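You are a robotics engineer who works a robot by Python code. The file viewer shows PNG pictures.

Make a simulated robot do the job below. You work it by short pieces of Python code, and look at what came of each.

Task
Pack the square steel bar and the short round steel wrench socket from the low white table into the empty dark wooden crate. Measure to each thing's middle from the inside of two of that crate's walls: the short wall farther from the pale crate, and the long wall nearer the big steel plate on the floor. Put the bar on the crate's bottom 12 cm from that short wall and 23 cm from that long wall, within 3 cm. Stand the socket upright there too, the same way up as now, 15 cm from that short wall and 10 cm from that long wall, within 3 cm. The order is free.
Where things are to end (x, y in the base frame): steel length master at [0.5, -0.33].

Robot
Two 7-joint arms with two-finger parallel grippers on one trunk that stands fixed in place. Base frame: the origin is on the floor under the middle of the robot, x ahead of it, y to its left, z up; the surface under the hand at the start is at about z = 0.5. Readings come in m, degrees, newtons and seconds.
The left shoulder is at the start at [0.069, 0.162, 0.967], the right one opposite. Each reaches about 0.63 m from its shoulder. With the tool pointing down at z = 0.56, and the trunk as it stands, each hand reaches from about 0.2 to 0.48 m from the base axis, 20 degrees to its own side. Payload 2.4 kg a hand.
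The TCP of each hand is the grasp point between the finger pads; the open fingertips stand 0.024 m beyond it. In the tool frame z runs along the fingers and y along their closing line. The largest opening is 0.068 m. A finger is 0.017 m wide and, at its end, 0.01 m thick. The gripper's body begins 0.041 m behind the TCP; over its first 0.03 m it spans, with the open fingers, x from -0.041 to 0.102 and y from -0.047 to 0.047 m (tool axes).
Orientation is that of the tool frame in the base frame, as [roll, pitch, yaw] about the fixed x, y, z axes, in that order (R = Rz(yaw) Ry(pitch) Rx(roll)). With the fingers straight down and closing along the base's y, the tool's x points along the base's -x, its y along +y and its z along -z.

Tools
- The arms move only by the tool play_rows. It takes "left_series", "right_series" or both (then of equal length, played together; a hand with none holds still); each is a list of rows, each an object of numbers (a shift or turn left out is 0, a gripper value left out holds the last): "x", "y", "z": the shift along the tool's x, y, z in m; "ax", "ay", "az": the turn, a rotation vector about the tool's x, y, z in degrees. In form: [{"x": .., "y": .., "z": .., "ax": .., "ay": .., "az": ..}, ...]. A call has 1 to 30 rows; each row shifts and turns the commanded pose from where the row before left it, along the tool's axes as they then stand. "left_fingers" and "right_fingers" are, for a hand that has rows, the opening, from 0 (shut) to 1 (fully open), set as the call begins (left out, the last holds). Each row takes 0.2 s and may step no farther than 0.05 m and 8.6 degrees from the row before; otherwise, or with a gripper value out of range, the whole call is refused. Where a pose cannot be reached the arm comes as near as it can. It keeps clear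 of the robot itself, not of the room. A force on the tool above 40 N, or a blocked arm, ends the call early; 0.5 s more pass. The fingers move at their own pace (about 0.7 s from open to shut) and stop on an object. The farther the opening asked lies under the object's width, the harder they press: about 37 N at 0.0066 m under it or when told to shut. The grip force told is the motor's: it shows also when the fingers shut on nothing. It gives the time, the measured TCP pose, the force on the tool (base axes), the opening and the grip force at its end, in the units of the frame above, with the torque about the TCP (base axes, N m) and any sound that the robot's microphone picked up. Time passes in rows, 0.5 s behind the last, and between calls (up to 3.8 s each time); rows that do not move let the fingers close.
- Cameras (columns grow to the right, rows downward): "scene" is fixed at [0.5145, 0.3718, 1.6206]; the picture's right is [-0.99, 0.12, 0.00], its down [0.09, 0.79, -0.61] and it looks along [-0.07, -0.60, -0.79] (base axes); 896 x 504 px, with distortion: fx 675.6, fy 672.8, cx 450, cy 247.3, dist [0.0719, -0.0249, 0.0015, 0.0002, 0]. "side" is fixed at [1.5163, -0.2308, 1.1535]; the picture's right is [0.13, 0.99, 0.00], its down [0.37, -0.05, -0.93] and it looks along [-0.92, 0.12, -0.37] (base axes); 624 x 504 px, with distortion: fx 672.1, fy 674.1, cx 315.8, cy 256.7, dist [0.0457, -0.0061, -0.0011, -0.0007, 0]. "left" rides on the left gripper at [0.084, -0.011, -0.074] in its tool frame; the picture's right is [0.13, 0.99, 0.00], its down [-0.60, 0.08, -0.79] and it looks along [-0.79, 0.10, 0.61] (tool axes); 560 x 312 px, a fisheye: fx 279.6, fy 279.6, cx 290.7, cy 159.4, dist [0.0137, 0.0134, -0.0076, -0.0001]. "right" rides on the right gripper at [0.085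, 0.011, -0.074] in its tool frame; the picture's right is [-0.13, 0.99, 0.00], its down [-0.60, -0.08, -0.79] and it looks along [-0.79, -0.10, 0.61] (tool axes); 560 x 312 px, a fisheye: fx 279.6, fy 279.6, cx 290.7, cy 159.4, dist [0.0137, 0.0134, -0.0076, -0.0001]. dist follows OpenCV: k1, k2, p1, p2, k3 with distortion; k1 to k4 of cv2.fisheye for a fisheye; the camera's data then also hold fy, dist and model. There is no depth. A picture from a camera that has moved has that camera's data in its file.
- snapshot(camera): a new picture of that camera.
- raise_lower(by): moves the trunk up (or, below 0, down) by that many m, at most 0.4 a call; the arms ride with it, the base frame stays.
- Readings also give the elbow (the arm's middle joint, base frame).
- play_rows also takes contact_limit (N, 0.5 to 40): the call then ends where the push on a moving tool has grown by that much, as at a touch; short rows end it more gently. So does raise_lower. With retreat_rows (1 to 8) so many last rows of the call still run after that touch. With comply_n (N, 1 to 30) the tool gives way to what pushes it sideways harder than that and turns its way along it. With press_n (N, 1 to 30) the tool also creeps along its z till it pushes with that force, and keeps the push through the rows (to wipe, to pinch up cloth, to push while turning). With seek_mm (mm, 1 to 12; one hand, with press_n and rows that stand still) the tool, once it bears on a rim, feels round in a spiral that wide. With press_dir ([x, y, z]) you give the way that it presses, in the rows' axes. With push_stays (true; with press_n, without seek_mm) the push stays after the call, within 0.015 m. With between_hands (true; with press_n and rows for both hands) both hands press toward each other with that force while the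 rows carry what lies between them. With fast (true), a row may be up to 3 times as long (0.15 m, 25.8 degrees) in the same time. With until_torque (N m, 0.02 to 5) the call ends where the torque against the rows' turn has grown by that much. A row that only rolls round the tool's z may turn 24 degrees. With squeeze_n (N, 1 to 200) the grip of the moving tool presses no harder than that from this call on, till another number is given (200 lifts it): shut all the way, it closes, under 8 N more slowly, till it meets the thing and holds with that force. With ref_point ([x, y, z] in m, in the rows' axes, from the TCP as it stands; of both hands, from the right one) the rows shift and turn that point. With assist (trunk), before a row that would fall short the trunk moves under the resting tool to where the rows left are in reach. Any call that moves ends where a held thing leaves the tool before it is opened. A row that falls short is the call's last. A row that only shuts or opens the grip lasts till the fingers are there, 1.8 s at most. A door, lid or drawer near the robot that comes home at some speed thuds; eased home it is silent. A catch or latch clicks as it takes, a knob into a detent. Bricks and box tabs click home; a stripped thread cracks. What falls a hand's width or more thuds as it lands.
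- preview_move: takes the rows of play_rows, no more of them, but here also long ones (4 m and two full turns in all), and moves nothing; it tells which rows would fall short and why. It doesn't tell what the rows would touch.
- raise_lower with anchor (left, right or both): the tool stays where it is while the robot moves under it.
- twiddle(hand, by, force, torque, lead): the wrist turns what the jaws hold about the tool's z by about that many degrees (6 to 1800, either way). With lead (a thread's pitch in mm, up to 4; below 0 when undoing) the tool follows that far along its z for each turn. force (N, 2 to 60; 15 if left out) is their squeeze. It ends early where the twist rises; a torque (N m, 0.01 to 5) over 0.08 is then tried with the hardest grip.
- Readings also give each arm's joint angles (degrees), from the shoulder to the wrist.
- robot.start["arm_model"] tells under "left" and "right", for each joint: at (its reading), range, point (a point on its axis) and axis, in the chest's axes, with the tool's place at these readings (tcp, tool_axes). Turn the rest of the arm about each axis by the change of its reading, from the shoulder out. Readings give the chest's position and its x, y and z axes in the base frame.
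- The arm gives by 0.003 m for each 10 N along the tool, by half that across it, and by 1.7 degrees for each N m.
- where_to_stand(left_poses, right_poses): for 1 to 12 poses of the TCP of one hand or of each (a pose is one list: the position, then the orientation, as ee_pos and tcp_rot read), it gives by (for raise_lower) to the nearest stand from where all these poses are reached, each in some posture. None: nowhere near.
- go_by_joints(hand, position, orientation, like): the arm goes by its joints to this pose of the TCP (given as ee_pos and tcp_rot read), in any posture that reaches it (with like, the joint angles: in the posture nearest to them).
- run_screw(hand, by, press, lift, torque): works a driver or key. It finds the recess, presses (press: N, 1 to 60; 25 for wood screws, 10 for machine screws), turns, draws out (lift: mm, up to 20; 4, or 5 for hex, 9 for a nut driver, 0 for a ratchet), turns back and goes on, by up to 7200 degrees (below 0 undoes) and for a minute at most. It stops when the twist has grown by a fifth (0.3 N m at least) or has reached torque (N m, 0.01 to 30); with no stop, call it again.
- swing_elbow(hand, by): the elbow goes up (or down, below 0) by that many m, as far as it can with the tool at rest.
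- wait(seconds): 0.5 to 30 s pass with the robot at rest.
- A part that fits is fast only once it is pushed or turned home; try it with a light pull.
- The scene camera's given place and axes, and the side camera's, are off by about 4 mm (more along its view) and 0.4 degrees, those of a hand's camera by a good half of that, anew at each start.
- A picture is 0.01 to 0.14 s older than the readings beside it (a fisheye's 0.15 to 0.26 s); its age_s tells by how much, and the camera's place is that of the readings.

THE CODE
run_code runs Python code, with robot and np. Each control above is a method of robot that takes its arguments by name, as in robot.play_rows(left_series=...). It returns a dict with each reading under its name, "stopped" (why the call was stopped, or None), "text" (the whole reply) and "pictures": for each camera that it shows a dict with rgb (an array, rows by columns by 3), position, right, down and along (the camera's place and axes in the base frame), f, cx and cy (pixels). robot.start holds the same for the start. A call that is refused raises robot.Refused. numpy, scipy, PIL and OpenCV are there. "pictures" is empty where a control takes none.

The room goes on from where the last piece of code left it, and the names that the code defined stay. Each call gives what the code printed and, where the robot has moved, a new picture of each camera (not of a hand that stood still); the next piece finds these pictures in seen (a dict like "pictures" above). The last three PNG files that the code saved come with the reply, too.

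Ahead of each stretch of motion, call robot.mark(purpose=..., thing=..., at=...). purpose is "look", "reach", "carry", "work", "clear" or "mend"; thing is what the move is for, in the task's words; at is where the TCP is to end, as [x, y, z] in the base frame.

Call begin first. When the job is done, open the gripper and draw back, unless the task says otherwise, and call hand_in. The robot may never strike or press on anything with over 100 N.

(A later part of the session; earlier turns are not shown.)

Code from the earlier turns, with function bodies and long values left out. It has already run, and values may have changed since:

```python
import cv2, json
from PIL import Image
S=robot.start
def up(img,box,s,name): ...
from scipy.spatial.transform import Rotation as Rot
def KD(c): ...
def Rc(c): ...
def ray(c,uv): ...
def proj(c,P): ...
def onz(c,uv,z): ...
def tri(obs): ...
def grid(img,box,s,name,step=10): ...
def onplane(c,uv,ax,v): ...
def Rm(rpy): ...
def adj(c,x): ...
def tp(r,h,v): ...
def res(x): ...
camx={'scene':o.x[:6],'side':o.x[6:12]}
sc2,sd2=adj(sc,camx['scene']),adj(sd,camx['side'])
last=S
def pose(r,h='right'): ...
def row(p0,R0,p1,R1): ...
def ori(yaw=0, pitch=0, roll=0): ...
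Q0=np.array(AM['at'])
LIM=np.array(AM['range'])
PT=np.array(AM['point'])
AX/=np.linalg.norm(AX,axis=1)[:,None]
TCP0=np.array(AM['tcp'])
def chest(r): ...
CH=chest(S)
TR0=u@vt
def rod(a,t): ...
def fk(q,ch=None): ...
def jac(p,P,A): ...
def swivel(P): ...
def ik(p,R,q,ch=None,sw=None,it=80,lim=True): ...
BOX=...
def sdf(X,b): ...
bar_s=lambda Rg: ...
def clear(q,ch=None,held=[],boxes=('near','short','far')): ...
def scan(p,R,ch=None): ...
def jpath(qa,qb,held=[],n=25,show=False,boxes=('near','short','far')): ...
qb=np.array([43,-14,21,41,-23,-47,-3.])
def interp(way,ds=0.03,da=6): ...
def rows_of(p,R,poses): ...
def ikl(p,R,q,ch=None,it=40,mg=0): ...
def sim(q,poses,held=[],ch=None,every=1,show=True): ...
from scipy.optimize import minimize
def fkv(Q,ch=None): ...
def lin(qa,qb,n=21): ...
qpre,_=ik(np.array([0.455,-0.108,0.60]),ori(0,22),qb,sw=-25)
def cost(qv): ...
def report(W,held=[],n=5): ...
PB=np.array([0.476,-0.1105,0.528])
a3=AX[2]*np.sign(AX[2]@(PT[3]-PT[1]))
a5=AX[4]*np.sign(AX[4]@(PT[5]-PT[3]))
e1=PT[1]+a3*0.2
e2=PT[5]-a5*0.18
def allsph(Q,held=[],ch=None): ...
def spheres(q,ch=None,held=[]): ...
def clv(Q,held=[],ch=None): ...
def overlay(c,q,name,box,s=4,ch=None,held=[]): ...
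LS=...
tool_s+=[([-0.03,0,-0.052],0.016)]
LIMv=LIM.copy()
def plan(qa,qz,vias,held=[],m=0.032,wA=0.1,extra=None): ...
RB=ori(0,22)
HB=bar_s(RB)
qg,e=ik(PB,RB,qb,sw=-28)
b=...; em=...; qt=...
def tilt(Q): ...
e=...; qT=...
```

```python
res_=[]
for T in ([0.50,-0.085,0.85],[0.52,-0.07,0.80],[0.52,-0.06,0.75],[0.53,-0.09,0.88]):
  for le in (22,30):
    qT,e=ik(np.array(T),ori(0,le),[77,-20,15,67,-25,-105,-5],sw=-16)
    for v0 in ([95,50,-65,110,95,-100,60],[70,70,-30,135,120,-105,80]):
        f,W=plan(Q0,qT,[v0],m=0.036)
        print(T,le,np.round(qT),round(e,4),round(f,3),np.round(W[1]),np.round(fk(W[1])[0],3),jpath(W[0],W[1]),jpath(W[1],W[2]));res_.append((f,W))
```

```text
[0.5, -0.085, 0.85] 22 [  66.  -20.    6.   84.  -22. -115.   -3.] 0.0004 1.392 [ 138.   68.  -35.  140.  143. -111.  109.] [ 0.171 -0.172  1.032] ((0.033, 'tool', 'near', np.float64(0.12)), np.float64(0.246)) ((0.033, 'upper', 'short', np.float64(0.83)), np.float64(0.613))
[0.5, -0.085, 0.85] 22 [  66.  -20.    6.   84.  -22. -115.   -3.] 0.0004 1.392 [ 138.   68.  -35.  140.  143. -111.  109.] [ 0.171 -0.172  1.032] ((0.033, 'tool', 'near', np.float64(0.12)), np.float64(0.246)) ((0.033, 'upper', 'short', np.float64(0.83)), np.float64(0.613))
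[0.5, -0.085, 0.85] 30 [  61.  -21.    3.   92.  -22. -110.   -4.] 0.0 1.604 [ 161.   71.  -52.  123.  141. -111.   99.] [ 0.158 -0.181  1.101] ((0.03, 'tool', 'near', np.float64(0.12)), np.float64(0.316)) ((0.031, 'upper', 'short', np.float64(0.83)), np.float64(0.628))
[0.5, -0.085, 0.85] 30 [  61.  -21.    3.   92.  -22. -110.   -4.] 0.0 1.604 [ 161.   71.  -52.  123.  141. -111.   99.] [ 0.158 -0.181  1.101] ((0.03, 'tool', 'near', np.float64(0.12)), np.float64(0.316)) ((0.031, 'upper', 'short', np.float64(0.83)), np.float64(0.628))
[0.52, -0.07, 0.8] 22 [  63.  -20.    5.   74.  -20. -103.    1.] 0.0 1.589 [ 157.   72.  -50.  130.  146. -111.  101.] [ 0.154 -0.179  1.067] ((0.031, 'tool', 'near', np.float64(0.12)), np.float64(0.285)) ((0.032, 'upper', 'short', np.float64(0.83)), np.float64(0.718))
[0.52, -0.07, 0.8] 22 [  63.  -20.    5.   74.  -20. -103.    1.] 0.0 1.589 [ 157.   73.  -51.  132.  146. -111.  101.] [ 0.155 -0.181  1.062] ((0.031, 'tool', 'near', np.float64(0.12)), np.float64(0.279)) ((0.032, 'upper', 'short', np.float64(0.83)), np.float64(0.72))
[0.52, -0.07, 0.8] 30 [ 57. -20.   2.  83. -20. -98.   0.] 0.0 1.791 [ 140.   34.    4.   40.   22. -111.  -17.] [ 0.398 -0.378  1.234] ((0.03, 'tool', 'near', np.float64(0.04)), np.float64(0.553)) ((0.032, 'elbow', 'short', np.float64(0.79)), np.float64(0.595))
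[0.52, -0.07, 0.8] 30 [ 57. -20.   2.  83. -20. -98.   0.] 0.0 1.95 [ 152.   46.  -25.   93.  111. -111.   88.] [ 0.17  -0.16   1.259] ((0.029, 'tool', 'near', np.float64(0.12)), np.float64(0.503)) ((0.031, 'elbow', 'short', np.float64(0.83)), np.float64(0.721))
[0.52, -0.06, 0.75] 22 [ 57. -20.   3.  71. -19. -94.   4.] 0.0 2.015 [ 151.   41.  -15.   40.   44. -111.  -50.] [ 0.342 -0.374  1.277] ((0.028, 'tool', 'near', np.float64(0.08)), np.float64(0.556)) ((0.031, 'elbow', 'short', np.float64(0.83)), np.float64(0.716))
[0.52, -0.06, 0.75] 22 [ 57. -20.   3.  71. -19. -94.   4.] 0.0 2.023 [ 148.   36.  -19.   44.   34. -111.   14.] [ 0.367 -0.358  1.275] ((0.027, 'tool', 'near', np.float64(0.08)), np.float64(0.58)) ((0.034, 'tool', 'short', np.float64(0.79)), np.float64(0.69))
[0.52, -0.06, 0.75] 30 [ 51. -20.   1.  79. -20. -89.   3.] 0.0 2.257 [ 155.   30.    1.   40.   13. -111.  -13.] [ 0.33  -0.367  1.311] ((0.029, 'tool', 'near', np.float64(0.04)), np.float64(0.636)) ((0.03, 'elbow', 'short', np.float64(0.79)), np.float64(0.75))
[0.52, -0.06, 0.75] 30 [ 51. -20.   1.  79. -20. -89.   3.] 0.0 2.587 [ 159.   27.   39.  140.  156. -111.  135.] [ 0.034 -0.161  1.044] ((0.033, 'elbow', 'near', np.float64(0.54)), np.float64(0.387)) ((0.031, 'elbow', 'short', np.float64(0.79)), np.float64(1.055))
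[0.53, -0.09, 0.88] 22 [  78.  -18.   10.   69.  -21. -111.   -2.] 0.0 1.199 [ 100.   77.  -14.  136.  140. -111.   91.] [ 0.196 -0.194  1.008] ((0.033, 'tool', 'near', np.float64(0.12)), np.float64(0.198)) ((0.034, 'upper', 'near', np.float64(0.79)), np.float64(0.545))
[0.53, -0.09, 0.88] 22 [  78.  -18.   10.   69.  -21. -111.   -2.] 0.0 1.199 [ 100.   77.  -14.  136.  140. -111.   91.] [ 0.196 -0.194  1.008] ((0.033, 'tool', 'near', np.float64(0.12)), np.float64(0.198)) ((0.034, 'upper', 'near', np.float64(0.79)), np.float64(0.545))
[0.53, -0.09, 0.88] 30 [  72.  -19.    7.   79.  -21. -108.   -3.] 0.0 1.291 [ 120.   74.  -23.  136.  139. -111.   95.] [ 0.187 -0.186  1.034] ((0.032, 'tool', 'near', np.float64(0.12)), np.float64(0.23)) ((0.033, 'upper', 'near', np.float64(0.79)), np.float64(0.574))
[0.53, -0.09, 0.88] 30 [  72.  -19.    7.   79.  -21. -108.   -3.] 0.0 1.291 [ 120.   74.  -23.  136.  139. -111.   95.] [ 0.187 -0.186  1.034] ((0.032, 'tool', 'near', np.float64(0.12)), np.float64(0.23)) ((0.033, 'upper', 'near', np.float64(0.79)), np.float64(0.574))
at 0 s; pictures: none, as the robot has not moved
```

```python
f,W1=plan(Q0,qpre,[[60,70,-20,135,125,-105,80],[100,0,-30,45,40,-105,10]],m=0.035);print('bar first',f);report(W1)
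PS=np.array([0.282,-0.1044,0.53])
for yaw in (0,20):
  for p in ([0.275,-0.10,0.60],[0.25,-0.10,0.60]):
    for sw in (0,15):
        qs,e=ik(np.array(p),ori(yaw,0),[7,1,-19,117,0,-112,19],sw=sw)
        f,W=plan(Q0,qs,[(Q0+qs)/2],m=0.033)
        print(yaw,p,sw,np.round(qs),round(e,4),round(f,3),np.round(W[1]),np.round(fk(W[1])[0],3),jpath(W[0],W[1]),jpath(W[1],W[2]))
```

```text
bar first 4.182015816058177
[  72.   76.    4.  140.  138. -111.   82.] ((0.033, 'tool', 'near', np.float64(0.17)), np.float64(0.161))
   0.0 [ 0.204 -0.304  0.868] z [-0. -0. -1.] el [ 0.029 -0.397  0.933] 68 (0.04, 'tool', 'near')
   0.25 [ 0.219 -0.267  0.887] z [ 0.09  0.17 -0.98] el [ 0.058 -0.397  0.916] 58 (0.034, 'tool', 'near')
   0.5 [ 0.224 -0.235  0.915] z [ 0.14  0.28 -0.95] el [ 0.091 -0.397  0.917] 50 (0.052, 'tool', 'near')
   0.75 [ 0.217 -0.211  0.945] z [ 0.16  0.33 -0.93] el [ 0.117 -0.396  0.934] 45 (0.08, 'tool', 'near')
   1.0 [ 0.199 -0.195  0.971] z [ 0.17  0.33 -0.93] el [ 0.131 -0.395  0.961] 41 (0.111, 'tool', 'near')
[ 155.    9.  -92.   46.  119. -111.   52.] ((0.098, 'elbow', 'near', np.float64(0.21)), np.float64(0.32))
   0.0 [ 0.199 -0.195  0.971] z [ 0.17  0.33 -0.93] el [ 0.131 -0.395  0.961] 41 (0.111, 'tool', 'near')
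   0.25 [ 0.261 -0.166  1.025] z [ 0.03  0.57 -0.82] el [ 0.202 -0.363  0.97 ] 39 (0.099, 'elbow', 'near')
   0.5 [ 0.317 -0.112  1.067] z [-0.07  0.56 -0.82] el [ 0.25  -0.31   1.024] 51 (0.13, 'upper', 'near')
   0.75 [ 0.359 -0.056  1.1  ] z [ 0.02  0.39 -0.92] el [ 0.254 -0.243  1.098] 76 (0.162, 'upper', 'near')
   1.0 [ 0.383 -0.041  1.156] z [ 0.33  0.1  -0.94] el [ 0.211 -0.172  1.16 ] 110 (0.173, 'upper', 'short')
[ 31. -18.  11.  78. -18. -73.  -7.] ((0.03, 'upper', 'short', np.float64(0.71)), np.float64(0.69))
   0.0 [ 0.383 -0.041  1.156] z [ 0.33  0.1  -0.94] el [ 0.211 -0.172  1.16 ] 110 (0.173, 'upper', 'short')
   0.25 [0.462 0.031 1.038] z [ 0.35  0.19 -0.92] el [ 0.286 -0.146  1.069] 78 (0.15, 'upper', 'short')
   0.5 [0.508 0.073 0.939] z [ 0.4   0.41 -0.82] el [ 0.307 -0.125  0.952] 41 (0.075, 'upper', 'near')
   0.75 [0.541 0.028 0.806] z [ 0.51  0.4  -0.76] el [ 0.266 -0.108  0.838] 4 (0.033, 'upper', 'near')
   1.0 [ 0.455 -0.108  0.6  ] z [ 0.37  0.   -0.93] el [ 0.17  -0.092  0.759] -25 (0.031, 'tool', 'short')
0 [0.275, -0.1, 0.6] 0 [   4.    2.  -17.  115.    0. -107.   17.] 0.0 1.786 [ -28.    5.    0.   49.  151. -111.   73.] [ 0.071 -0.111  0.619] ((0.025, 'tool', 'near', np.float64(0.21)), np.float64(0.377)) ((0.029, 'fore', 'near', np.float64(0.67)), np.float64(0.366))
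0 [0.275, -0.1, 0.6] 15 [   9.   13.  -26.  115.   11. -106.   30.] 0.0 1.075 [ -44.   -2.    8.  140.   11. -111.  -28.] [ 0.035 -0.16   0.614] ((0.025, 'tool', 'near', np.float64(0.21)), np.float64(0.406)) ((0.029, 'fore', 'short', np.float64(1.0)), np.float64(0.253))
0 [0.25, -0.1, 0.6] 0 [  -1.    4.  -19.  120.    0. -107.   19.] 0.0 1.098 [ -49.    7.   14.  140.   38. -111.  -33.] [ 0.011 -0.154  0.635] ((0.027, 'tool', 'near', np.float64(0.21)), np.float64(0.386)) ((0.03, 'fore', 'short', np.float64(0.71)), np.float64(0.256))
0 [0.25, -0.1, 0.6] 15 [   4.   16.  -28.  120.   11. -105.   33.] 0.0 0.966 [ -43.   -2.   13.  140.   23. -111.  -36.] [ 0.043 -0.156  0.619] ((0.026, 'tool', 'near', np.float64(0.21)), np.float64(0.394)) ((0.031, 'fore', 'near', np.float64(0.58)), np.float64(0.218))
20 [0.275, -0.1, 0.6] 0 [   4.    2.  -17.  115.    0. -107.   -3.] 0.0 1.394 [ -34.    9.   -4.  140.   22. -111.  110.] [ 0.081 -0.123  0.62 ] ((0.022, 'tool', 'near', np.float64(0.21)), np.float64(0.397)) ((0.03, 'fore', 'near', np.float64(0.62)), np.float64(0.2))
20 [0.275, -0.1, 0.6] 15 [   9.   13.  -26.  115.   11. -106.   10.] 0.0 1.04 [ -44.   -2.    8.  140.   12. -111.   -9.] [ 0.033 -0.157  0.615] ((0.025, 'tool', 'near', np.float64(0.21)), np.float64(0.407)) ((0.029, 'fore', 'short', np.float64(1.0)), np.float64(0.254))
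20 [0.25, -0.1, 0.6] 0 [  -1.    4.  -18.  120.    0. -107.   -1.] 0.0 1.041 [ -52.    8.   14.  140.   40. -111.   -7.] [-0.003 -0.156  0.64 ] ((0.027, 'tool', 'near', np.float64(0.21)), np.float64(0.39)) ((0.03, 'fore', 'near', np.float64(0.75)), np.float64(0.272))
20 [0.25, -0.1, 0.6] 15 [   4.   16.  -28.  120.   11. -105.   13.] 0.0 0.915 [ -43.   -2.   13.  140.   23. -111.   -9.] [ 0.042 -0.153  0.619] ((0.027, 'tool', 'near', np.float64(0.21)), np.float64(0.395)) ((0.031, 'fore', 'near', np.float64(0.62)), np.float64(0.219))
at 0 s; pictures: none, as the robot has not moved
```

```python
def cost(x):
    V,T=x.reshape(2,7)*50
    Q=np.r_[lin(Q0,V),lin(V,T)];d,ds,p,R=clv(Q)
    L=np.sqrt((np.diff(p,axis=0)**2).sum(1)+1e-8).sum()+np.linalg.norm(p[-1]-[0.5,-0.09,0.7]);A=np.sqrt((np.diff(np.r_[R,[RB]],axis=0)**2).sum((1,2))+1e-8).sum()/1.414
    sw=swivel(fkv(T)[2][0])
    return L+0.1*A+0.0005*np.sqrt((np.diff(Q,axis=0)**2).sum(1)+1e-6).sum()+1500*(np.maximum(0.033-d,0)**2).sum()+1000*(np.maximum(0.025-ds,0)**2).sum()+0.002*max(sw+20,0)**2
out=[]
for x0 in ([85,65,-40,125,118,-108,72,95,-12,10,55,-20,-110,5],[30,75,15,125,118,-108,50,95,-12,10,45,-20,-110,5],[100,45,-70,90,90,-100,50,95,-12,10,45,-20,-110,5]):
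    o=minimize(cost,np.array(x0)/50,bounds=np.tile((LIMv+[4,-4])/50,(2,1)),method='L-BFGS-B',options={'maxiter':300});out.append((o.fun,o.x.reshape(2,7)*50));print(o.fun,np.round(o.x*50))
V,T=min(out,key=lambda a:a[0])[1];report([Q0,V,T],n=7)
pT,RT=fk(T)[:2]
sim(T,interp([(pT,RT),([0.52,-0.09,0.76],RB),([0.48,-0.105,0.60],RB),(PB,RB)],0.04));
```

```text
0.7805644095725339 [   7.   27.   83.  140.   94. -111.   -6.   30.    2.   78.  140.   73.
 -111.  -30.]
0.7828086293509364 [  -3.   38.   81.  140.  100. -111.    4.   30.    1.   79.  140.   75.
 -111.  -27.]
1.0412310672019276 [  42.   51.   55.   82.   57. -111.  -26.   64.   48.   51.   65.   36.
 -111.  -41.]
[   7.   27.   83.  140.   94. -111.   -6.] ((0.033, 'tool', 'near', np.float64(0.46)), np.float64(0.054))
   0.0 [ 0.204 -0.304  0.868] z [-0. -0. -1.] el [ 0.029 -0.397  0.933] 68 (0.04, 'tool', 'near')
   0.17 [ 0.207 -0.313  0.876] z [ 0.17  0.05 -0.98] el [ 0.012 -0.389  0.907] 58 (0.037, 'tool', 'near')
   0.33 [ 0.21  -0.32   0.882] z [ 0.34  0.1  -0.93] el [ 0.004 -0.376  0.877] 47 (0.035, 'tool', 'near')
   0.5 [ 0.214 -0.325  0.887] z [ 0.5   0.15 -0.85] el [ 0.005 -0.36   0.845] 37 (0.033, 'tool', 'near')
   0.67 [ 0.219 -0.328  0.89 ] z [ 0.64  0.18 -0.74] el [ 0.014 -0.341  0.814] 26 (0.033, 'tool', 'near')
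   0.83 [ 0.226 -0.33   0.892] z [ 0.76  0.21 -0.61] el [ 0.032 -0.318  0.786] 17 (0.035, 'tool', 'near')
   1.0 [ 0.236 -0.328  0.895] z [ 0.86  0.24 -0.46] el [ 0.057 -0.294  0.764] 8 (0.041, 'tool', 'near')
[  30.    2.   78.  140.   73. -111.  -30.] ((0.033, 'tool', 'near', np.float64(0.42)), np.float64(0.063))
   0.0 [ 0.236 -0.328  0.895] z [ 0.86  0.24 -0.46] el [ 0.057 -0.294  0.764] 8 (0.041, 'tool', 'near')
   0.17 [ 0.243 -0.33   0.891] z [ 0.89  0.22 -0.4 ] el [ 0.071 -0.278  0.755] 4 (0.038, 'tool', 'near')
   0.33 [ 0.251 -0.331  0.886] z [ 0.91  0.21 -0.35] el [ 0.086 -0.263  0.748] 0 (0.034, 'tool', 'near')
   0.5 [ 0.26  -0.33   0.883] z [ 0.93  0.2  -0.3 ] el [ 0.102 -0.246  0.743] -5 (0.033, 'tool', 'near')
   0.67 [ 0.27  -0.328  0.879] z [ 0.95  0.19 -0.25] el [ 0.118 -0.23   0.74 ] -9 (0.033, 'tool', 'near')
   0.83 [ 0.281 -0.324  0.877] z [ 0.96  0.19 -0.2 ] el [ 0.135 -0.212  0.74 ] -14 (0.034, 'tool', 'near')
   1.0 [ 0.293 -0.318  0.875] z [ 0.97  0.18 -0.16] el [ 0.151 -0.195  0.742] -19 (0.033, 'tool', 'near')
1 [ 0.315 -0.296  0.864] [  30.   -3.   69.  144.   61. -110.  -30.] 0.0 sw -19 [ 0.15 -0.18  0.74] (0.017, 'tool', 'near')
2 [ 0.338 -0.273  0.852] [  26.   -3.   56.  144.   50. -106.  -27.] 0.005 sw -15 [ 0.14 -0.17  0.74] (-0.002, 'tool', 'near')
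3 [ 0.361 -0.25   0.841] [  25.   -4.   42.  144.   37. -103.  -22.] 0.003 sw -12 [ 0.14 -0.16  0.74] (-0.019, 'tool', 'near')
4 [ 0.384 -0.227  0.829] [  26.   -5.   31.  142.   24. -104.  -19.] 0.0 sw -12 [ 0.15 -0.15  0.74] (-0.025, 'tool', 'near')
5 [ 0.406 -0.204  0.818] [  29.   -6.   21.  136.   13. -104.  -16.] 0.0 sw -12 [ 0.16 -0.15  0.74] (-0.03, 'tool', 'short')
6 [ 0.429 -0.181  0.806] [  32.   -7.   13.  128.    4. -104.  -13.] 0.0 sw -11 [ 0.18 -0.14  0.75] (-0.017, 'fore', 'near')
7 [ 0.452 -0.159  0.795] [  37.   -8.    8.  119.   -3. -104.   -9.] 0.0 sw -11 [ 0.2  -0.13  0.76] (-0.019, 'tool', 'short')
8 [ 0.475 -0.136  0.783] [  43.  -10.    4.  107.   -7. -104.   -6.] 0.0 sw -11 [ 0.21 -0.12  0.78] (0.001, 'tool', 'short')
9 [ 0.497 -0.113  0.772] [  49.  -12.    2.   93.  -11. -102.   -2.] 0.0 sw -11 [ 0.23 -0.11  0.8 ] (0.025, 'tool', 'short')
10 [ 0.52 -0.09  0.76] [ 57. -14.   1.  75. -13. -99.   3.] 0.0 sw -10 [ 0.25 -0.11  0.82] (0.035, 'elbow', 'short')
11 [ 0.512 -0.093  0.728] [ 52. -13.   1.  76. -13. -94.   2.] 0.0 sw -11 [ 0.24 -0.11  0.81] (0.033, 'elbow', 'near')
12 [ 0.504 -0.096  0.696] [ 47. -13.   1.  76. -12. -90.   2.] 0.0 sw -11 [ 0.23 -0.11  0.79] (0.033, 'elbow', 'near')
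13 [ 0.496 -0.099  0.664] [ 43. -12.   1.  75. -12. -84.   2.] 0.0 sw -12 [ 0.21 -0.11  0.78] (0.035, 'elbow', 'short')
14 [ 0.488 -0.102  0.632] [ 40. -11.   1.  72. -11. -78.   2.] 0.0 sw -12 [ 0.2  -0.12  0.77] (0.037, 'elbow', 'short')
15 [ 0.48  -0.105  0.6  ] [ 37. -10.   2.  68. -11. -71.   3.] 0.0 sw -12 [ 0.2  -0.12  0.77] (0.034, 'tool', 'short')
16 [ 0.478 -0.108  0.564] [ 38.  -9.   2.  57. -11. -62.   4.] 0.0 sw -11 [ 0.2  -0.12  0.77] (0.031, 'fore', 'short')
17 [ 0.476 -0.11   0.528] [ 42.  -8.   3.  42. -11. -50.   5.] 0.0 sw -10 [ 0.21 -0.13  0.77] (0.02, 'elbow', 'near')
at 0 s; pictures: none, as the robot has not moved
```

```python
out=[]
for T in ([0.54,-0.10,0.92],[0.56,-0.10,0.93],[0.55,-0.12,0.95],[0.56,-0.1,0.9]):
  for le in (22,26):
   for sw in (-22,-35):
    qT,e=ik(np.array(T),ori(0,le),[85,-15,15,60,-25,-105,-5],sw=sw)
    if e>1e-3: continue
    f,W=plan(Q0,qT,[[70,70,-30,135,120,-105,80]],m=0.031);f+=np.linalg.norm(np.array(T)-[0.5,-0.09,0.7])
    print(T,le,sw,np.round(qT),round(f,3),np.round(W[1]),np.round(fk(W[1])[0],3),jpath(W[0],W[1])[0][:2],jpath(W[1],W[2])[0][:2]);out.append((f,W))
W=min(out,key=lambda a:a[0])[1];report(W,n=7)
```

```text
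[0.54, -0.1, 0.92] 22 -22 [  89.  -19.   18.   59.  -27. -110.   -5.] 1.253 [  68.   83.    2.  120.  121. -111.   59.] [ 0.267 -0.258  1.01 ] (0.028, 'tool') (0.03, 'upper')
[0.54, -0.1, 0.92] 26 -22 [  86.  -20.   17.   66.  -27. -109.   -6.] 1.247 [  74.   83.   -2.  120.  120. -111.   59.] [ 0.267 -0.257  1.016] (0.028, 'tool') (0.03, 'upper')
[0.56, -0.1, 0.93] 22 -22 [  98.  -16.   20.   42.  -26. -103.   -1.] 1.316 [  61.   75.   13.  111.  113. -111.   55.] [ 0.297 -0.281  1.024] (0.028, 'tool') (0.03, 'elbow')
[0.56, -0.1, 0.93] 22 -35 [ 100.  -20.   33.   42.  -39. -101.   -6.] 1.304 [  73.   47.   27.   66.   47. -111.  -18.] [ 0.43  -0.441  0.949] (0.027, 'tool') (0.031, 'elbow')
[0.56, -0.1, 0.93] 26 -22 [  93.  -17.   19.   52.  -26. -103.   -3.] 1.291 [  64.   80.    8.  117.  117. -111.   57.] [ 0.281 -0.267  1.016] (0.028, 'tool') (0.03, 'upper')
[0.56, -0.1, 0.93] 26 -35 [  95.  -22.   32.   52.  -39. -100.   -9.] 1.291 [  74.   47.   26.   67.   46. -111.  -19.] [ 0.431 -0.441  0.956] (0.027, 'tool') (0.031, 'elbow')
[0.55, -0.12, 0.95] 22 -22 [  98.  -14.   20.   48.  -26. -109.   -5.] 1.288 [  59.   77.   13.  114.  115. -111.   56.] [ 0.289 -0.273  1.017] (0.028, 'tool') (0.031, 'elbow')
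[0.55, -0.12, 0.95] 22 -35 [ 100.  -19.   33.   48.  -39. -106.  -10.] 1.291 [  73.   47.   27.   69.   48. -111.  -16.] [ 0.429 -0.437  0.961] (0.027, 'tool') (0.031, 'elbow')
[0.55, -0.12, 0.95] 26 -22 [  94.  -16.   19.   56.  -26. -109.   -7.] 1.266 [  62.   81.    9.  118.  117. -111.   56.] [ 0.277 -0.267  1.011] (0.028, 'tool') (0.031, 'elbow')
[0.55, -0.12, 0.95] 26 -35 [  97.  -21.   31.   56.  -39. -105.  -12.] 1.279 [  73.   47.   27.   70.   47. -111.  -17.] [ 0.43  -0.437  0.966] (0.027, 'tool') (0.031, 'elbow')
[0.56, -0.1, 0.9] 22 -22 [  91.  -17.   19.   49.  -25. -102.   -2.] 1.287 [  66.   81.    5.  116.  118. -111.   58.] [ 0.277 -0.268  1.016] (0.028, 'tool') (0.03, 'upper')
[0.56, -0.1, 0.9] 22 -35 [  93.  -21.   32.   49.  -38. -100.   -7.] 1.276 [  79.   46.   23.   63.   41. -111.  -22.] [ 0.44  -0.442  0.957] (0.027, 'tool') (0.031, 'tool')
[0.56, -0.1, 0.9] 26 -22 [  87.  -18.   18.   57.  -25. -102.   -4.] 1.276 [  72.   82.    0.  117.  118. -111.   57.] [ 0.276 -0.266  1.021] (0.027, 'tool') (0.03, 'upper')
[  74.   83.   -2.  120.  120. -111.   59.] ((0.028, 'tool', 'near', np.float64(0.17)), np.float64(0.181))
   0.0 [ 0.204 -0.304  0.868] z [-0. -0. -1.] el [ 0.029 -0.397  0.933] 68 (0.04, 'tool', 'near')
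   0.17 [ 0.226 -0.29   0.882] z [ 0.08  0.1  -0.99] el [ 0.051 -0.398  0.923] 61 (0.028, 'tool', 'near')
   0.33 [ 0.245 -0.278  0.903] z [ 0.16  0.18 -0.97] el [ 0.073 -0.399  0.922] 56 (0.039, 'tool', 'near')
   0.5 [ 0.259 -0.268  0.928] z [ 0.22  0.23 -0.95] el [ 0.092 -0.399  0.93 ] 52 (0.062, 'tool', 'near')
   0.67 [ 0.267 -0.261  0.956] z [ 0.28  0.27 -0.92] el [ 0.105 -0.399  0.943] 49 (0.089, 'tool', 'near')
   0.83 [ 0.27  -0.257  0.986] z [ 0.34  0.3  -0.89] el [ 0.111 -0.399  0.959] 46 (0.118, 'tool', 'near')
   1.0 [ 0.267 -0.257  1.016] z [ 0.41  0.32 -0.86] el [ 0.11  -0.399  0.974] 43 (0.146, 'tool', 'near')
[  86.  -20.   17.   66.  -27. -109.   -6.] ((0.03, 'upper', 'near', np.float64(0.62)), np.float64(0.457))
   0.0 [ 0.267 -0.257  1.016] z [ 0.41  0.32 -0.86] el [ 0.11  -0.399  0.974] 43 (0.146, 'tool', 'near')
   0.17 [ 0.344 -0.273  1.04 ] z [ 0.64  0.35 -0.69] el [ 0.17  -0.38   0.947] 28 (0.092, 'elbow', 'near')
   0.33 [ 0.415 -0.284  1.047] z [ 0.76  0.32 -0.56] el [ 0.224 -0.342  0.927] 16 (0.051, 'elbow', 'near')
   0.5 [ 0.478 -0.277  1.03 ] z [ 0.79  0.27 -0.55] el [ 0.267 -0.29   0.916] 5 (0.035, 'upper', 'near')
   0.67 [ 0.525 -0.242  0.994] z [ 0.73  0.21 -0.65] el [ 0.295 -0.226  0.912] -5 (0.03, 'upper', 'near')
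   0.83 [ 0.548 -0.179  0.952] z [ 0.6   0.13 -0.79] el [ 0.305 -0.157  0.917] -14 (0.043, 'upper', 'short')
   1.0 [ 0.54 -0.1   0.92] z [ 0.44  0.   -0.9 ] el [ 0.295 -0.088  0.928] -22 (0.079, 'tool', 'short')
at 0 s; pictures: none, as the robot has not moved
```

```python
f,W2=plan(Q0,qpre,[[30,2,78,140,73,-111,-30],[35,-15,-10,135,-15,-105,5]],m=0.031);print(f);report(W2,n=5)
f,W3=plan(Q0,qpre,[[30,2,78,140,73,-111,-30]],m=0.031);print(f);report(W3,n=5)
```

```text
4.039600143320497
[  82.   82.  -11.  140.  132. -111.   73.] ((0.029, 'tool', 'near', np.float64(0.21)), np.float64(0.149))
   0.0 [ 0.204 -0.304  0.868] z [-0. -0. -1.] el [ 0.029 -0.397  0.933] 68 (0.04, 'tool', 'near')
   0.25 [ 0.223 -0.267  0.886] z [ 0.08  0.14 -0.99] el [ 0.064 -0.398  0.92 ] 59 (0.03, 'tool', 'near')
   0.5 [ 0.231 -0.238  0.913] z [ 0.13  0.2  -0.97] el [ 0.096 -0.399  0.929] 55 (0.049, 'tool', 'near')
   0.75 [ 0.226 -0.22   0.94 ] z [ 0.17  0.21 -0.96] el [ 0.114 -0.398  0.952] 53 (0.077, 'tool', 'near')
   1.0 [ 0.213 -0.21   0.964] z [ 0.21  0.2  -0.96] el [ 0.114 -0.398  0.977] 52 (0.105, 'tool', 'near')
[ 160.   13. -103.   58.  122. -111.   52.] ((0.105, 'tool', 'near', np.float64(0.0)), np.float64(0.291))
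   0.0 [ 0.213 -0.21   0.964] z [ 0.21  0.2  -0.96] el [ 0.114 -0.398  0.977] 52 (0.105, 'tool', 'near')
   0.25 [ 0.268 -0.177  1.006] z [ 0.09  0.42 -0.91] el [ 0.185 -0.373  0.987] 51 (0.12, 'elbow', 'near')
   0.5 [ 0.317 -0.127  1.043] z [-0.01  0.39 -0.92] el [ 0.232 -0.324  1.037] 64 (0.145, 'upper', 'near')
   0.75 [ 0.355 -0.084  1.077] z [ 0.06  0.21 -0.98] el [ 0.238 -0.261  1.106] 88 (0.167, 'upper', 'near')
   1.0 [ 0.377 -0.072  1.137] z [ 0.31 -0.07 -0.95] el [ 0.2   -0.192  1.166] 120 (0.173, 'upper', 'short')
[ 31. -18.  11.  78. -18. -73.  -7.] ((0.026, 'upper', 'short', np.float64(0.71)), np.float64(0.697))
   0.0 [ 0.377 -0.072  1.137] z [ 0.31 -0.07 -0.95] el [ 0.2   -0.192  1.166] 120 (0.173, 'upper', 'short')
   0.25 [0.454 0.018 1.033] z [ 0.4   0.07 -0.91] el [ 0.283 -0.16   1.078] 88 (0.154, 'upper', 'short')
   0.5 [0.499 0.075 0.95 ] z [ 0.46  0.38 -0.8 ] el [ 0.308 -0.133  0.959] 48 (0.079, 'upper', 'near')
   0.75 [0.542 0.031 0.825] z [ 0.56  0.39 -0.73] el [ 0.269 -0.111  0.841] 7 (0.029, 'upper', 'short')
   1.0 [ 0.455 -0.108  0.6  ] z [ 0.37  0.   -0.93] el [ 0.17  -0.092  0.759] -25 (0.031, 'tool', 'short')
6.213943979477483
[166.  18. -19.  40. 160.  69. -90.] ((0.015, 'elbow', 'near', np.float64(0.5)), np.float64(0.836))
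   0.0 [ 0.204 -0.304  0.868] z [-0. -0. -1.] el [ 0.029 -0.397  0.933] 68 (0.04, 'tool', 'near')
   0.25 [ 0.326 -0.305  1.039] z [ 0.77  0.64 -0.02] el [ 0.079 -0.377  0.857] 30 (0.11, 'fore', 'near')
   0.5 [ 0.331 -0.44   1.221] z [0.33 0.01 0.95] el [ 0.207 -0.34   0.879] -2 (0.015, 'elbow', 'near')
   0.75 [ 0.355 -0.469  1.36 ] z [ 0.28 -0.61  0.74] el [ 0.263 -0.289  1.034] -17 (0.129, 'upper', 'near')
   1.0 [ 0.218 -0.359  1.481] z [ 0.58 -0.68  0.46] el [ 0.146 -0.227  1.185] -33 (0.173, 'upper', 'short')
[ 31. -18.  11.  78. -18. -73.  -7.] ((0.017, 'elbow', 'short', np.float64(0.75)), np.float64(1.236))
   0.0 [ 0.218 -0.359  1.481] z [ 0.58 -0.68  0.46] el [ 0.146 -0.227  1.185] -33 (0.173, 'upper', 'short')
   0.25 [ 0.371 -0.272  1.458] z [ 0.27 -0.5   0.82] el [ 0.26  -0.193  1.109] 9 (0.16, 'upper', 'short')
   0.5 [ 0.547 -0.132  1.285] z [0.57 0.09 0.82] el [ 0.31  -0.159  0.98 ] 4 (0.088, 'upper', 'near')
   0.75 [ 0.631 -0.061  0.941] z [0.93 0.36 0.  ] el [ 0.275 -0.125  0.846] -8 (0.017, 'elbow', 'short')
   1.0 [ 0.455 -0.108  0.6  ] z [ 0.37  0.   -0.93] el [ 0.17  -0.092  0.759] -25 (0.031, 'tool', 'short')
at 0 s; pictures: none, as the robot has not moved
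```

```python
from scipy.interpolate import CubicSpline, PchipInterpolator
def smooth(way,ds=0.035,da=6.5,kind='pchip'):
    P=np.array([w[0] for w in way],float);R0_=way[0][1];rv=np.array([Rot.from_matrix(w[1]@R0_.T).as_rotvec() for w in way])
    seg=np.maximum(np.linalg.norm(np.diff(P,axis=0),axis=1)/ds,np.degrees(np.linalg.norm(np.diff(rv,axis=0),axis=1))/da);s=np.r_[0,np.cumsum(seg)]
    F=PchipInterpolator if kind=='pchip' else (lambda a,b:CubicSpline(a,b,bc_type='natural'))
    fp,fr=F(s,P),F(s,rv);u=np.linspace(0,s[-1],600)
    l=np.r_[0,np.cumsum(np.maximum(np.linalg.norm(np.diff(fp(u),axis=0),axis=1)/ds,np.degrees(np.linalg.norm(np.diff(fr(u),axis=0),axis=1))/da))]
    n=int(np.ceil(l[-1]));uu=np.interp(np.linspace(0,l[-1],n+1)[1:],l,u)
    return [(fp(x),Rot.from_rotvec(fr(x)).as_matrix()@R0_) for x in uu]
for Tq in ([30,2,78,140,73,-111,-30],[30,10,65,140,75,-111,-15],[20,20,70,140,90,-111,0]):
    Tq=np.array(Tq,float);print(jpath(Q0,Tq));pT,RT=fk(Tq)[:2];print(pT,RT[:,2])
    sim(Tq,smooth([(pT,RT),([0.35,-0.19,0.89],ori(0,70)),([0.38,-0.09,0.85],ori(0,55)),([0.42,-0.09,0.72],ori(0,30)),([0.465,-0.108,0.60],RB)]),every=2);
```

```text
((0.016, 'tool', 'near', np.float64(0.62)), np.float64(0.124))
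[ 0.2931 -0.3177  0.876 ] [ 0.9687  0.189  -0.1609]
1 [ 0.308 -0.288  0.884] [ 22.   2.  66. 144.  67. -99. -26.] 0.017 sw -9 [ 0.12 -0.19  0.73] (0.012, 'tool', 'near')
3 [ 0.336 -0.227  0.89 ] [  2.  33.  29. 144.  42. -64.  11.] 0.059 sw 34 [ 0.06 -0.3   0.77] (-0.015, 'tool', 'near')
5 [ 0.357 -0.164  0.887] [ 43.  49. -28. 144.  17. -89.  52.] 0.057 sw 54 [ 0.18 -0.33  0.84] (0.002, 'fore', 'near')
7 [ 0.372 -0.102  0.865] [  58.   35.  -51.  144.   11. -109.   62.] 0.021 sw 54 [ 0.23 -0.28  0.83] (-0.03, 'elbow', 'near')
9 [ 0.392 -0.09   0.819] [  54.   34.  -50.  138.   18. -107.   61.] 0.0 sw 52 [ 0.22 -0.28  0.82] (-0.036, 'fore', 'near')
11 [ 0.409 -0.09   0.757] [ 51.  32. -51. 124.  23. -99.  58.] 0.0 sw 52 [ 0.22 -0.27  0.81] (-0.048, 'fore', 'near')
13 [ 0.429 -0.091  0.693] [ 49.  29. -53. 107.  25. -88.  53.] 0.0 sw 52 [ 0.21 -0.26  0.8 ] (-0.046, 'fore', 'near')
15 [ 0.453 -0.101  0.631] [ 49.  25. -54.  86.  27. -76.  47.] 0.0 sw 52 [ 0.22 -0.24  0.8 ] (-0.05, 'fore', 'short')
16 [ 0.465 -0.108  0.6  ] [ 49.  22. -55.  74.  27. -68.  43.] 0.0 sw 52 [ 0.22 -0.23  0.79] (-0.048, 'fore', 'short')
((0.01, 'tool', 'near', np.float64(0.5)), np.float64(0.14))
[ 0.3146 -0.2888  0.9021] [ 0.9142  0.3396 -0.2211]
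1 [ 0.322 -0.269  0.901] [  23.   11.   57.  144.   68. -100.  -13.] 0.013 sw -3 [ 0.13 -0.23  0.74] (0.003, 'tool', 'near')
3 [ 0.34  -0.22   0.895] [  6.  39.  25. 144.  42. -68.  18.] 0.058 sw 38 [ 0.08 -0.32  0.79] (-0.011, 'tool', 'near')
5 [ 0.358 -0.158  0.883] [ 45.  47. -32. 144.  14. -91.  54.] 0.055 sw 55 [ 0.18 -0.33  0.83] (-0.004, 'fore', 'near')
7 [ 0.374 -0.097  0.861] [  57.   34.  -51.  144.   10. -110.   61.] 0.016 sw 54 [ 0.23 -0.28  0.83] (-0.031, 'elbow', 'near')
9 [ 0.393 -0.09   0.815] [  53.   33.  -50.  137.   18. -106.   61.] 0.0 sw 52 [ 0.22 -0.28  0.82] (-0.038, 'fore', 'near')
11 [ 0.41  -0.09   0.754] [ 50.  32. -50. 123.  23. -99.  58.] 0.0 sw 51 [ 0.22 -0.27  0.81] (-0.05, 'fore', 'near')
13 [ 0.43  -0.091  0.691] [ 48.  29. -52. 106.  25. -88.  53.] 0.0 sw 51 [ 0.21 -0.26  0.8 ] (-0.047, 'fore', 'short')
15 [ 0.453 -0.101  0.63 ] [ 48.  25. -54.  86.  27. -76.  46.] 0.0 sw 52 [ 0.22 -0.24  0.79] (-0.05, 'fore', 'short')
16 [ 0.465 -0.108  0.6  ] [ 49.  22. -54.  74.  27. -68.  42.] 0.0 sw 52 [ 0.22 -0.23  0.79] (-0.048, 'fore', 'short')
((0.016, 'tool', 'near', np.float64(0.54)), np.float64(0.094))
[ 0.2783 -0.2902  0.9017] [ 0.8542  0.4085 -0.3218]
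1 [ 0.292 -0.277  0.901] [  17.   19.   64.  144.   82. -104.   -1.] 0.008 sw 3 [ 0.1  -0.26  0.75] (0.046, 'tool', 'near')
3 [ 0.32  -0.242  0.898] [ -2.  37.  44. 144.  63. -71.  10.] 0.048 sw 36 [ 0.05 -0.32  0.79] (-0.009, 'tool', 'near')
5 [ 0.351 -0.186  0.889] [ 27.  56. -12. 144.  21. -74.  49.] 0.062 sw 58 [ 0.13 -0.36  0.84] (-0.022, 'tool', 'short')
7 [ 0.367 -0.124  0.874] [  54.   39.  -46.  144.    9. -102.   58.] 0.038 sw 54 [ 0.22 -0.3   0.83] (-0.023, 'fore', 'near')
9 [ 0.384 -0.09   0.84 ] [  55.   33.  -50.  142.   14. -110.   61.] 0.0 sw 52 [ 0.23 -0.28  0.82] (-0.031, 'fore', 'near')
11 [ 0.401 -0.09   0.786] [  51.   33.  -49.  130.   21. -103.   59.] 0.0 sw 51 [ 0.22 -0.28  0.81] (-0.043, 'fore', 'near')
13 [ 0.419 -0.09   0.722] [ 49.  31. -51. 115.  24. -94.  55.] 0.0 sw 51 [ 0.21 -0.27  0.8 ] (-0.047, 'fore', 'near')
15 [ 0.441 -0.096  0.66 ] [ 48.  27. -53.  96.  26. -82.  50.] 0.0 sw 51 [ 0.21 -0.25  0.8 ] (-0.049, 'fore', 'short')
17 [ 0.465 -0.108  0.6  ] [ 49.  22. -54.  74.  27. -68.  42.] 0.0 sw 52 [ 0.22 -0.23  0.79] (-0.048, 'fore', 'short')
at 0 s; pictures: none, as the robot has not moved
```

```python
def rpy(R): return [float(v) for v in Rot.from_matrix(R).as_euler('xyz',degrees=True)]
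def upd(r,held=[]):
    global last,CH
    last=r;CH=chest(r);q=np.array(r['right_joint angles'],float)
    print('t',r['t'],'stopped',r['stopped'],'pos',r['right_ee_pos'],r['right_tcp_rot'],'F',r['right_force'],'T',r['right_wrist_torque'],'gap',r['right_finger_gap'],r['right_finger_force'],'\n  q',q,'elbow',r['right_elbow'],'chest',r['chest position'],'sw',round(swivel(fk(q)[2])),clear(q,held=held),'model err',fk(q)[0]-r['right_ee_pos'])
    for k in r:
        if k not in S: print('  ',k,r[k])
    return q
def goj(q,held=[]):
    p,R=fk(q)[:2]
    return upd(robot.go_by_joints(hand='right',position=[float(v) for v in p],orientation=rpy(R),like=[float(v) for v in q]),held)
robot.mark(purpose='reach',thing='square steel bar',at=[0.476,-0.11,0.528])
print(np.round(W[1]),np.round(W[2]))
q=goj(W[1])
if last['stopped'] is None and np.abs(q-W[1]).max()<12 and jpath(q,W[2])[0][0]>0.022:
    q=goj(W[2])
```

```text
[  74.   83.   -2.  120.  120. -111.   59.] [  86.  -20.   17.   66.  -27. -109.   -6.]
t 3.6 stopped None pos [0.267, -0.257, 1.0162] [156.1, 20.1, 166.0] F [0.3, 0.8, 0.2] T [0.01, 0.03, -0.01] gap 0.0677 0.0 
  q [  56.2   92.2   10.6  120.9  124.  -103.    53.6] elbow [0.076, -0.4019, 0.9939] chest [0.0539, -0.0005, 0.9691] sw 53 (0.146, 'tool', 'near') model err [-0.0039  0.001  -0.0005]
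at 4 s; pictures: scene, right, side
```

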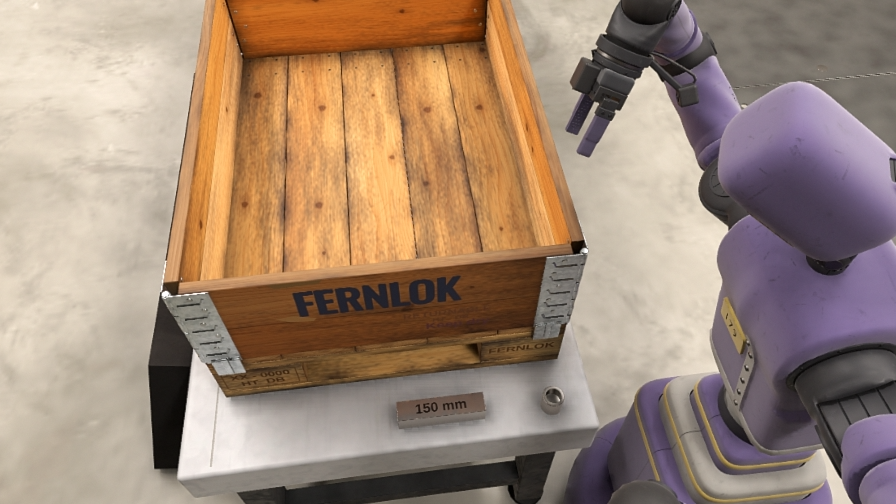

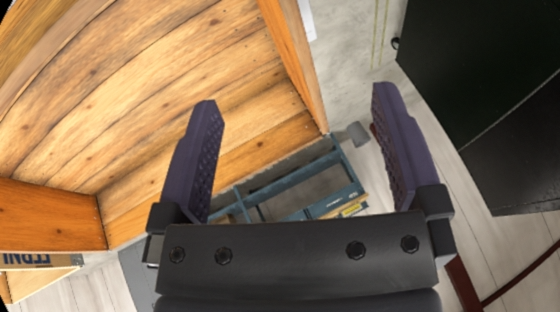

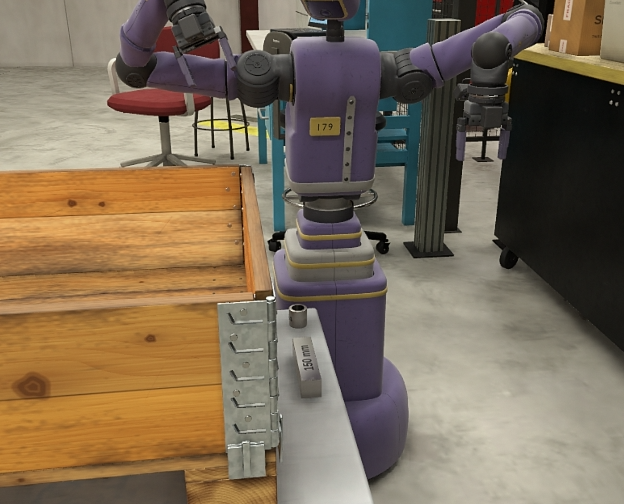

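```python
out=[]
for x in (0.55,0.565,0.58):
 for y in (-0.12,-0.16,-0.2):
  for z in (0.93,0.97,1.0):
   for le in (26,34):
    for sw in (-25,-40):
     qT,e=ik(np.array([x,y,z]),ori(0,le),[95,-10,25,50,-30,-100,-5],sw=sw,it=25)
     if e>1e-3 or qT[1]<-12 or qT[5]<-103 or qT[3]<33: continue
     d,ds,p,R=clv(lin(q,qT,31))
     if d.min()<0.028: continue
     out.append((np.linalg.norm(np.diff(p,axis=0),axis=1).sum()+np.linalg.norm(p[-1]-[0.53,-0.09,0.85]),[x,y,z],le,sw,qT,d.min()))
out.sort(key=lambda a:a[0])
for o in out[:10]:
    pT,RT=fk(o[4])[:2]
    qq,b,em=sim(o[4],smooth([(pT,RT),([0.545,-0.095,0.87],ori(0,24)),([0.52,-0.09,0.76],RB),([0.475,-0.105,0.60],RB),(PB,RB)]),show=False)
    print(round(o[0],3),o[1:4],np.round(o[4]),round(o[5],3),'| end',np.round(qq),round(swivel(fk(qq)[2])),b,em)
```

```text
0.676 ([0.58, -0.16, 0.97], 34, -25) [ 99. -10.  23.  49. -24. -98. -10.] 0.038 | end [ 43. -13.  18.  42. -21. -48.  -2.] -26 (0.028, 'tool', 'short', 14) 0.0
0.682 ([0.58, -0.2, 0.97], 34, -25) [ 99.  -4.  24.  48. -21. -98. -14.] 0.043 | end [ 43. -13.  18.  42. -21. -48.  -2.] -26 (0.028, 'tool', 'short', 15) 0.0
0.683 ([0.58, -0.16, 0.93], 26, -25) [ 99.  -8.  24.  39. -25. -97.  -8.] 0.04 | end [ 43. -13.  18.  42. -21. -48.  -2.] -26 (0.028, 'tool', 'short', 13) 0.0
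0.688 ([0.565, -0.2, 0.97], 26, -25) [ 104.   -3.   24.   40.  -23. -103.  -13.] 0.051 | end [ 43. -13.  18.  42. -21. -48.  -2.] -26 (0.028, 'tool', 'short', 15) 0.0
0.697 ([0.58, -0.2, 0.93], 26, -25) [100.  -2.  24.  37. -22. -96. -12.] 0.045 | end [ 43. -13.  18.  42. -21. -48.  -2.] -26 (0.028, 'tool', 'short', 14) 0.0
0.701 ([0.58, -0.2, 0.93], 34, -40) [ 94. -12.  38.  56. -34. -94. -22.] 0.03 | end [ 43. -13.  18.  42. -21. -48.  -2.] -26 (0.028, 'tool', 'short', 14) 0.0
0.702 ([0.565, -0.2, 0.93], 26, -40) [  97.  -10.   38.   51.  -37. -100.  -21.] 0.036 | end [ 43. -13.  18.  42. -21. -48.  -2.] -26 (0.028, 'tool', 'short', 14) 0.0
0.722 ([0.58, -0.16, 1.0], 34, -25) [107.  -8.  24.  39. -25. -97.  -8.] 0.051 | end [ 43. -13.  18.  42. -21. -48.  -2.] -26 (0.028, 'tool', 'short', 15) 0.0
0.725 ([0.58, -0.2, 1.0], 34, -25) [107.  -2.  23.  38. -22. -96. -12.] 0.056 | end [ 43. -13.  18.  42. -21. -48.  -2.] -26 (0.028, 'tool', 'short', 16) 0.0
0.732 ([0.565, -0.2, 1.0], 34, -40) [ 105.  -10.   37.   50.  -37. -100.  -21.] 0.048 | end [ 43. -13.  18.  42. -21. -48.  -2.] -26 (0.028, 'tool', 'short', 16) 0.0
at 4 s; pictures: none, as the robot has not moved
```

```python
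qT,e=ik(np.array([0.578,-0.16,0.93]),ori(0,26),[95,-10,25,50,-30,-100,-5],sw=-28);print(np.round(qT),jpath(q,qT))
q=goj(qT)
p,R=pose(last)
ps=smooth([(p,R),([0.548,-0.092,0.87],ori(0,24)),([0.52,-0.088,0.76],RB),([0.472,-0.106,0.605],RB)])
sim(q,ps,every=2)
print(robot.preview_move(right_series=rows_of(p,R,ps))['text'])
# free test of how the elbow drifts: add rows that drive joint 2 to its end
ps2=ps+interp([ps[-1],([0.40,0.12,0.605],RB)],0.016)
qq=q.copy()
for i,(pp,RR) in enumerate(ps2):
    qq,e=ikl(pp,RR,qq)
    if i>=len(ps):print(i+1,np.round(qq[:4]),round(e,3))
print(robot.preview_move(right_series=rows_of(p,R,ps2))['text'])
```

```text
[ 99.  -9.  27.  41. -28. -97. -10.] ((0.039, 'elbow', 'near', np.float64(0.5)), np.float64(0.569))
t 7.3 stopped None pos [0.5778, -0.1614, 0.9281] [179.8, 25.9, 179.6] F [0.6, -0.2, -0.6] T [0.0, 0.04, -0.03] gap 0.0677 0.0 
  q [ 96.8  -9.3  24.4  44.9 -25.8 -99.7  -9.8] elbow [0.3073, -0.1317, 0.9716] chest [0.0541, 0.0011, 0.971] sw -26 (0.077, 'tool', 'short') model err [-0.0041  0.0012  0.004 ]
1 [ 0.568 -0.132  0.914] [  92.  -14.   23.   51.  -27. -101.   -8.] 0.0 sw -26 [ 0.31 -0.11  0.95] (0.06, 'tool', 'short')
3 [ 0.547 -0.092  0.866] [  79.  -22.   20.   64.  -30. -102.   -7.] 0.0 sw -27 [ 0.29 -0.08  0.91] (0.05, 'tool', 'short')
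5 [ 0.53  -0.089  0.8  ] [ 66. -23.  16.  72. -28. -99.  -7.] 0.0 sw -26 [ 0.27 -0.07  0.86] (0.05, 'tool', 'short')
7 [ 0.513 -0.089  0.734] [ 54. -23.  14.  76. -26. -92.  -7.] 0.0 sw -27 [ 0.24 -0.07  0.82] (0.05, 'tool', 'short')
9 [ 0.493 -0.095  0.669] [ 44. -22.  14.  77. -24. -82.  -8.] 0.0 sw -28 [ 0.21 -0.08  0.79] (0.044, 'tool', 'short')
11 [ 0.472 -0.106  0.605] [ 36. -20.  16.  73. -21. -71.  -9.] 0.0 sw -29 [ 0.19 -0.09  0.77] (0.033, 'tool', 'short')
every row is in reach
12 [ 35. -22.  14.  73.] 0.0
13 [ 34. -23.  12.  74.] 0.0
14 [ 32. -23.   7.  74.] 0.0
15 [ 31. -23.   3.  74.] 0.0
16 [ 30. -23.  -1.  74.] 0.0
17 [ 30. -23.  -4.  73.] 0.0
18 [ 30. -23.  -8.  72.] 0.0
19 [ 30. -23. -12.  71.] 0.0
20 [ 30. -23. -16.  69.] 0.0
21 [ 31. -23. -20.  67.] 0.0
22 [ 32. -23. -24.  64.] 0.0
23 [ 34. -23. -29.  61.] 0.0
24 [ 36. -23. -34.  58.] 0.0
25 [ 39. -23. -40.  54.] 0.0
26 [ 44. -23. -49.  49.] 0.0
every row is in reach
at 7 s; pictures: scene, right, side
```

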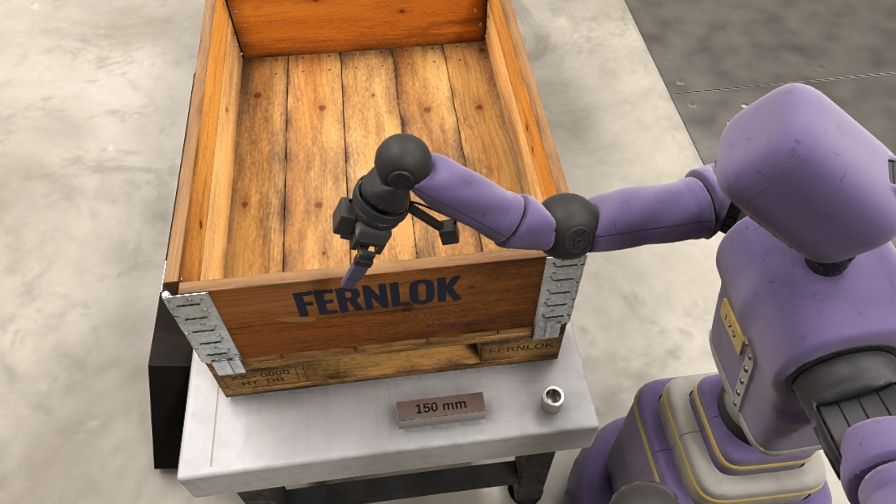

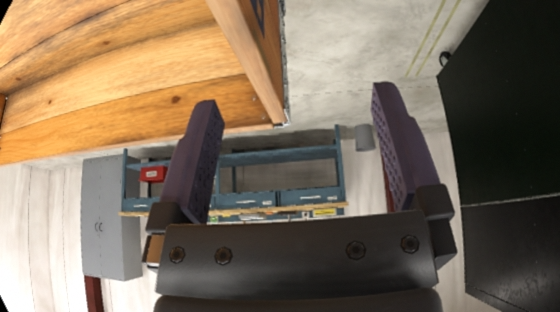

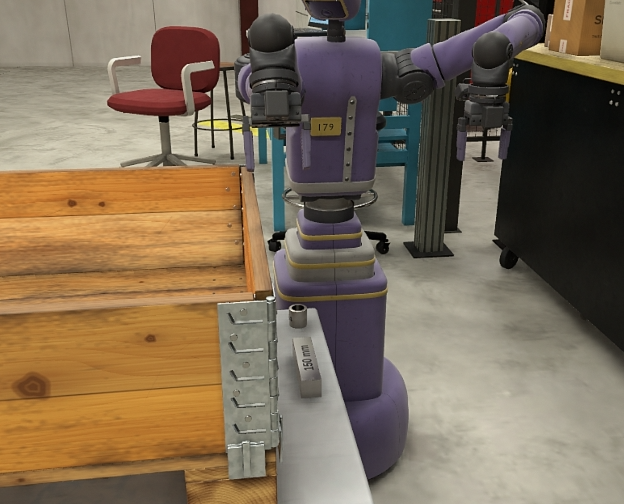

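```python
for roll in (0,-5,-10,-15,-20,-25,-30,10,20,30):
    ps2=ps+interp([ps[-1],([0.40,-0.16,0.85],ori(0,0,roll))],0.03)
    qq,b,em=sim(q,ps2,show=False)
    print(roll,np.round(qq),em,'|',robot.preview_move(right_series=rows_of(p,R,ps2))['text'][:150])
overlay(adj(seen['scene'],camx['scene']),q,'a.png',(320,110,780,320),3)
```

```text
0 [  89.  -23.   57.   72.  -70. -115.  -42.] 0.077 | every row is in reach
-5 [  83.  -23.   47.   74.  -66. -115.  -39.] 0.0782 | every row is in reach
-10 [  76.  -23.   37.   78.  -63. -115.  -37.] 0.0774 | every row is in reach
-15 [  70.  -23.   28.   83.  -61. -115.  -36.] 0.0745 | every row is in reach
-20 [  64.  -23.   21.   87.  -62. -115.  -36.] 0.07 | every row is in reach
-25 [  60.  -23.   16.   91.  -64. -115.  -36.] 0.0642 | every row is in reach
-30 [  57.  -23.   11.   93.  -67. -115.  -36.] 0.0575 | every row is in reach
10 [  99.  -23.   75.   75.  -78. -115.  -49.] 0.0689 | every row is in reach
20 [ 107.  -23.   89.   81.  -83. -115.  -56.] 0.0607 | every row is in reach
30 [ 138.  -21.  135.   98. -107.  -86.  -60.] 0.0533 | every row is in reach
at 7 s; pictures: scene, side, a.png
```

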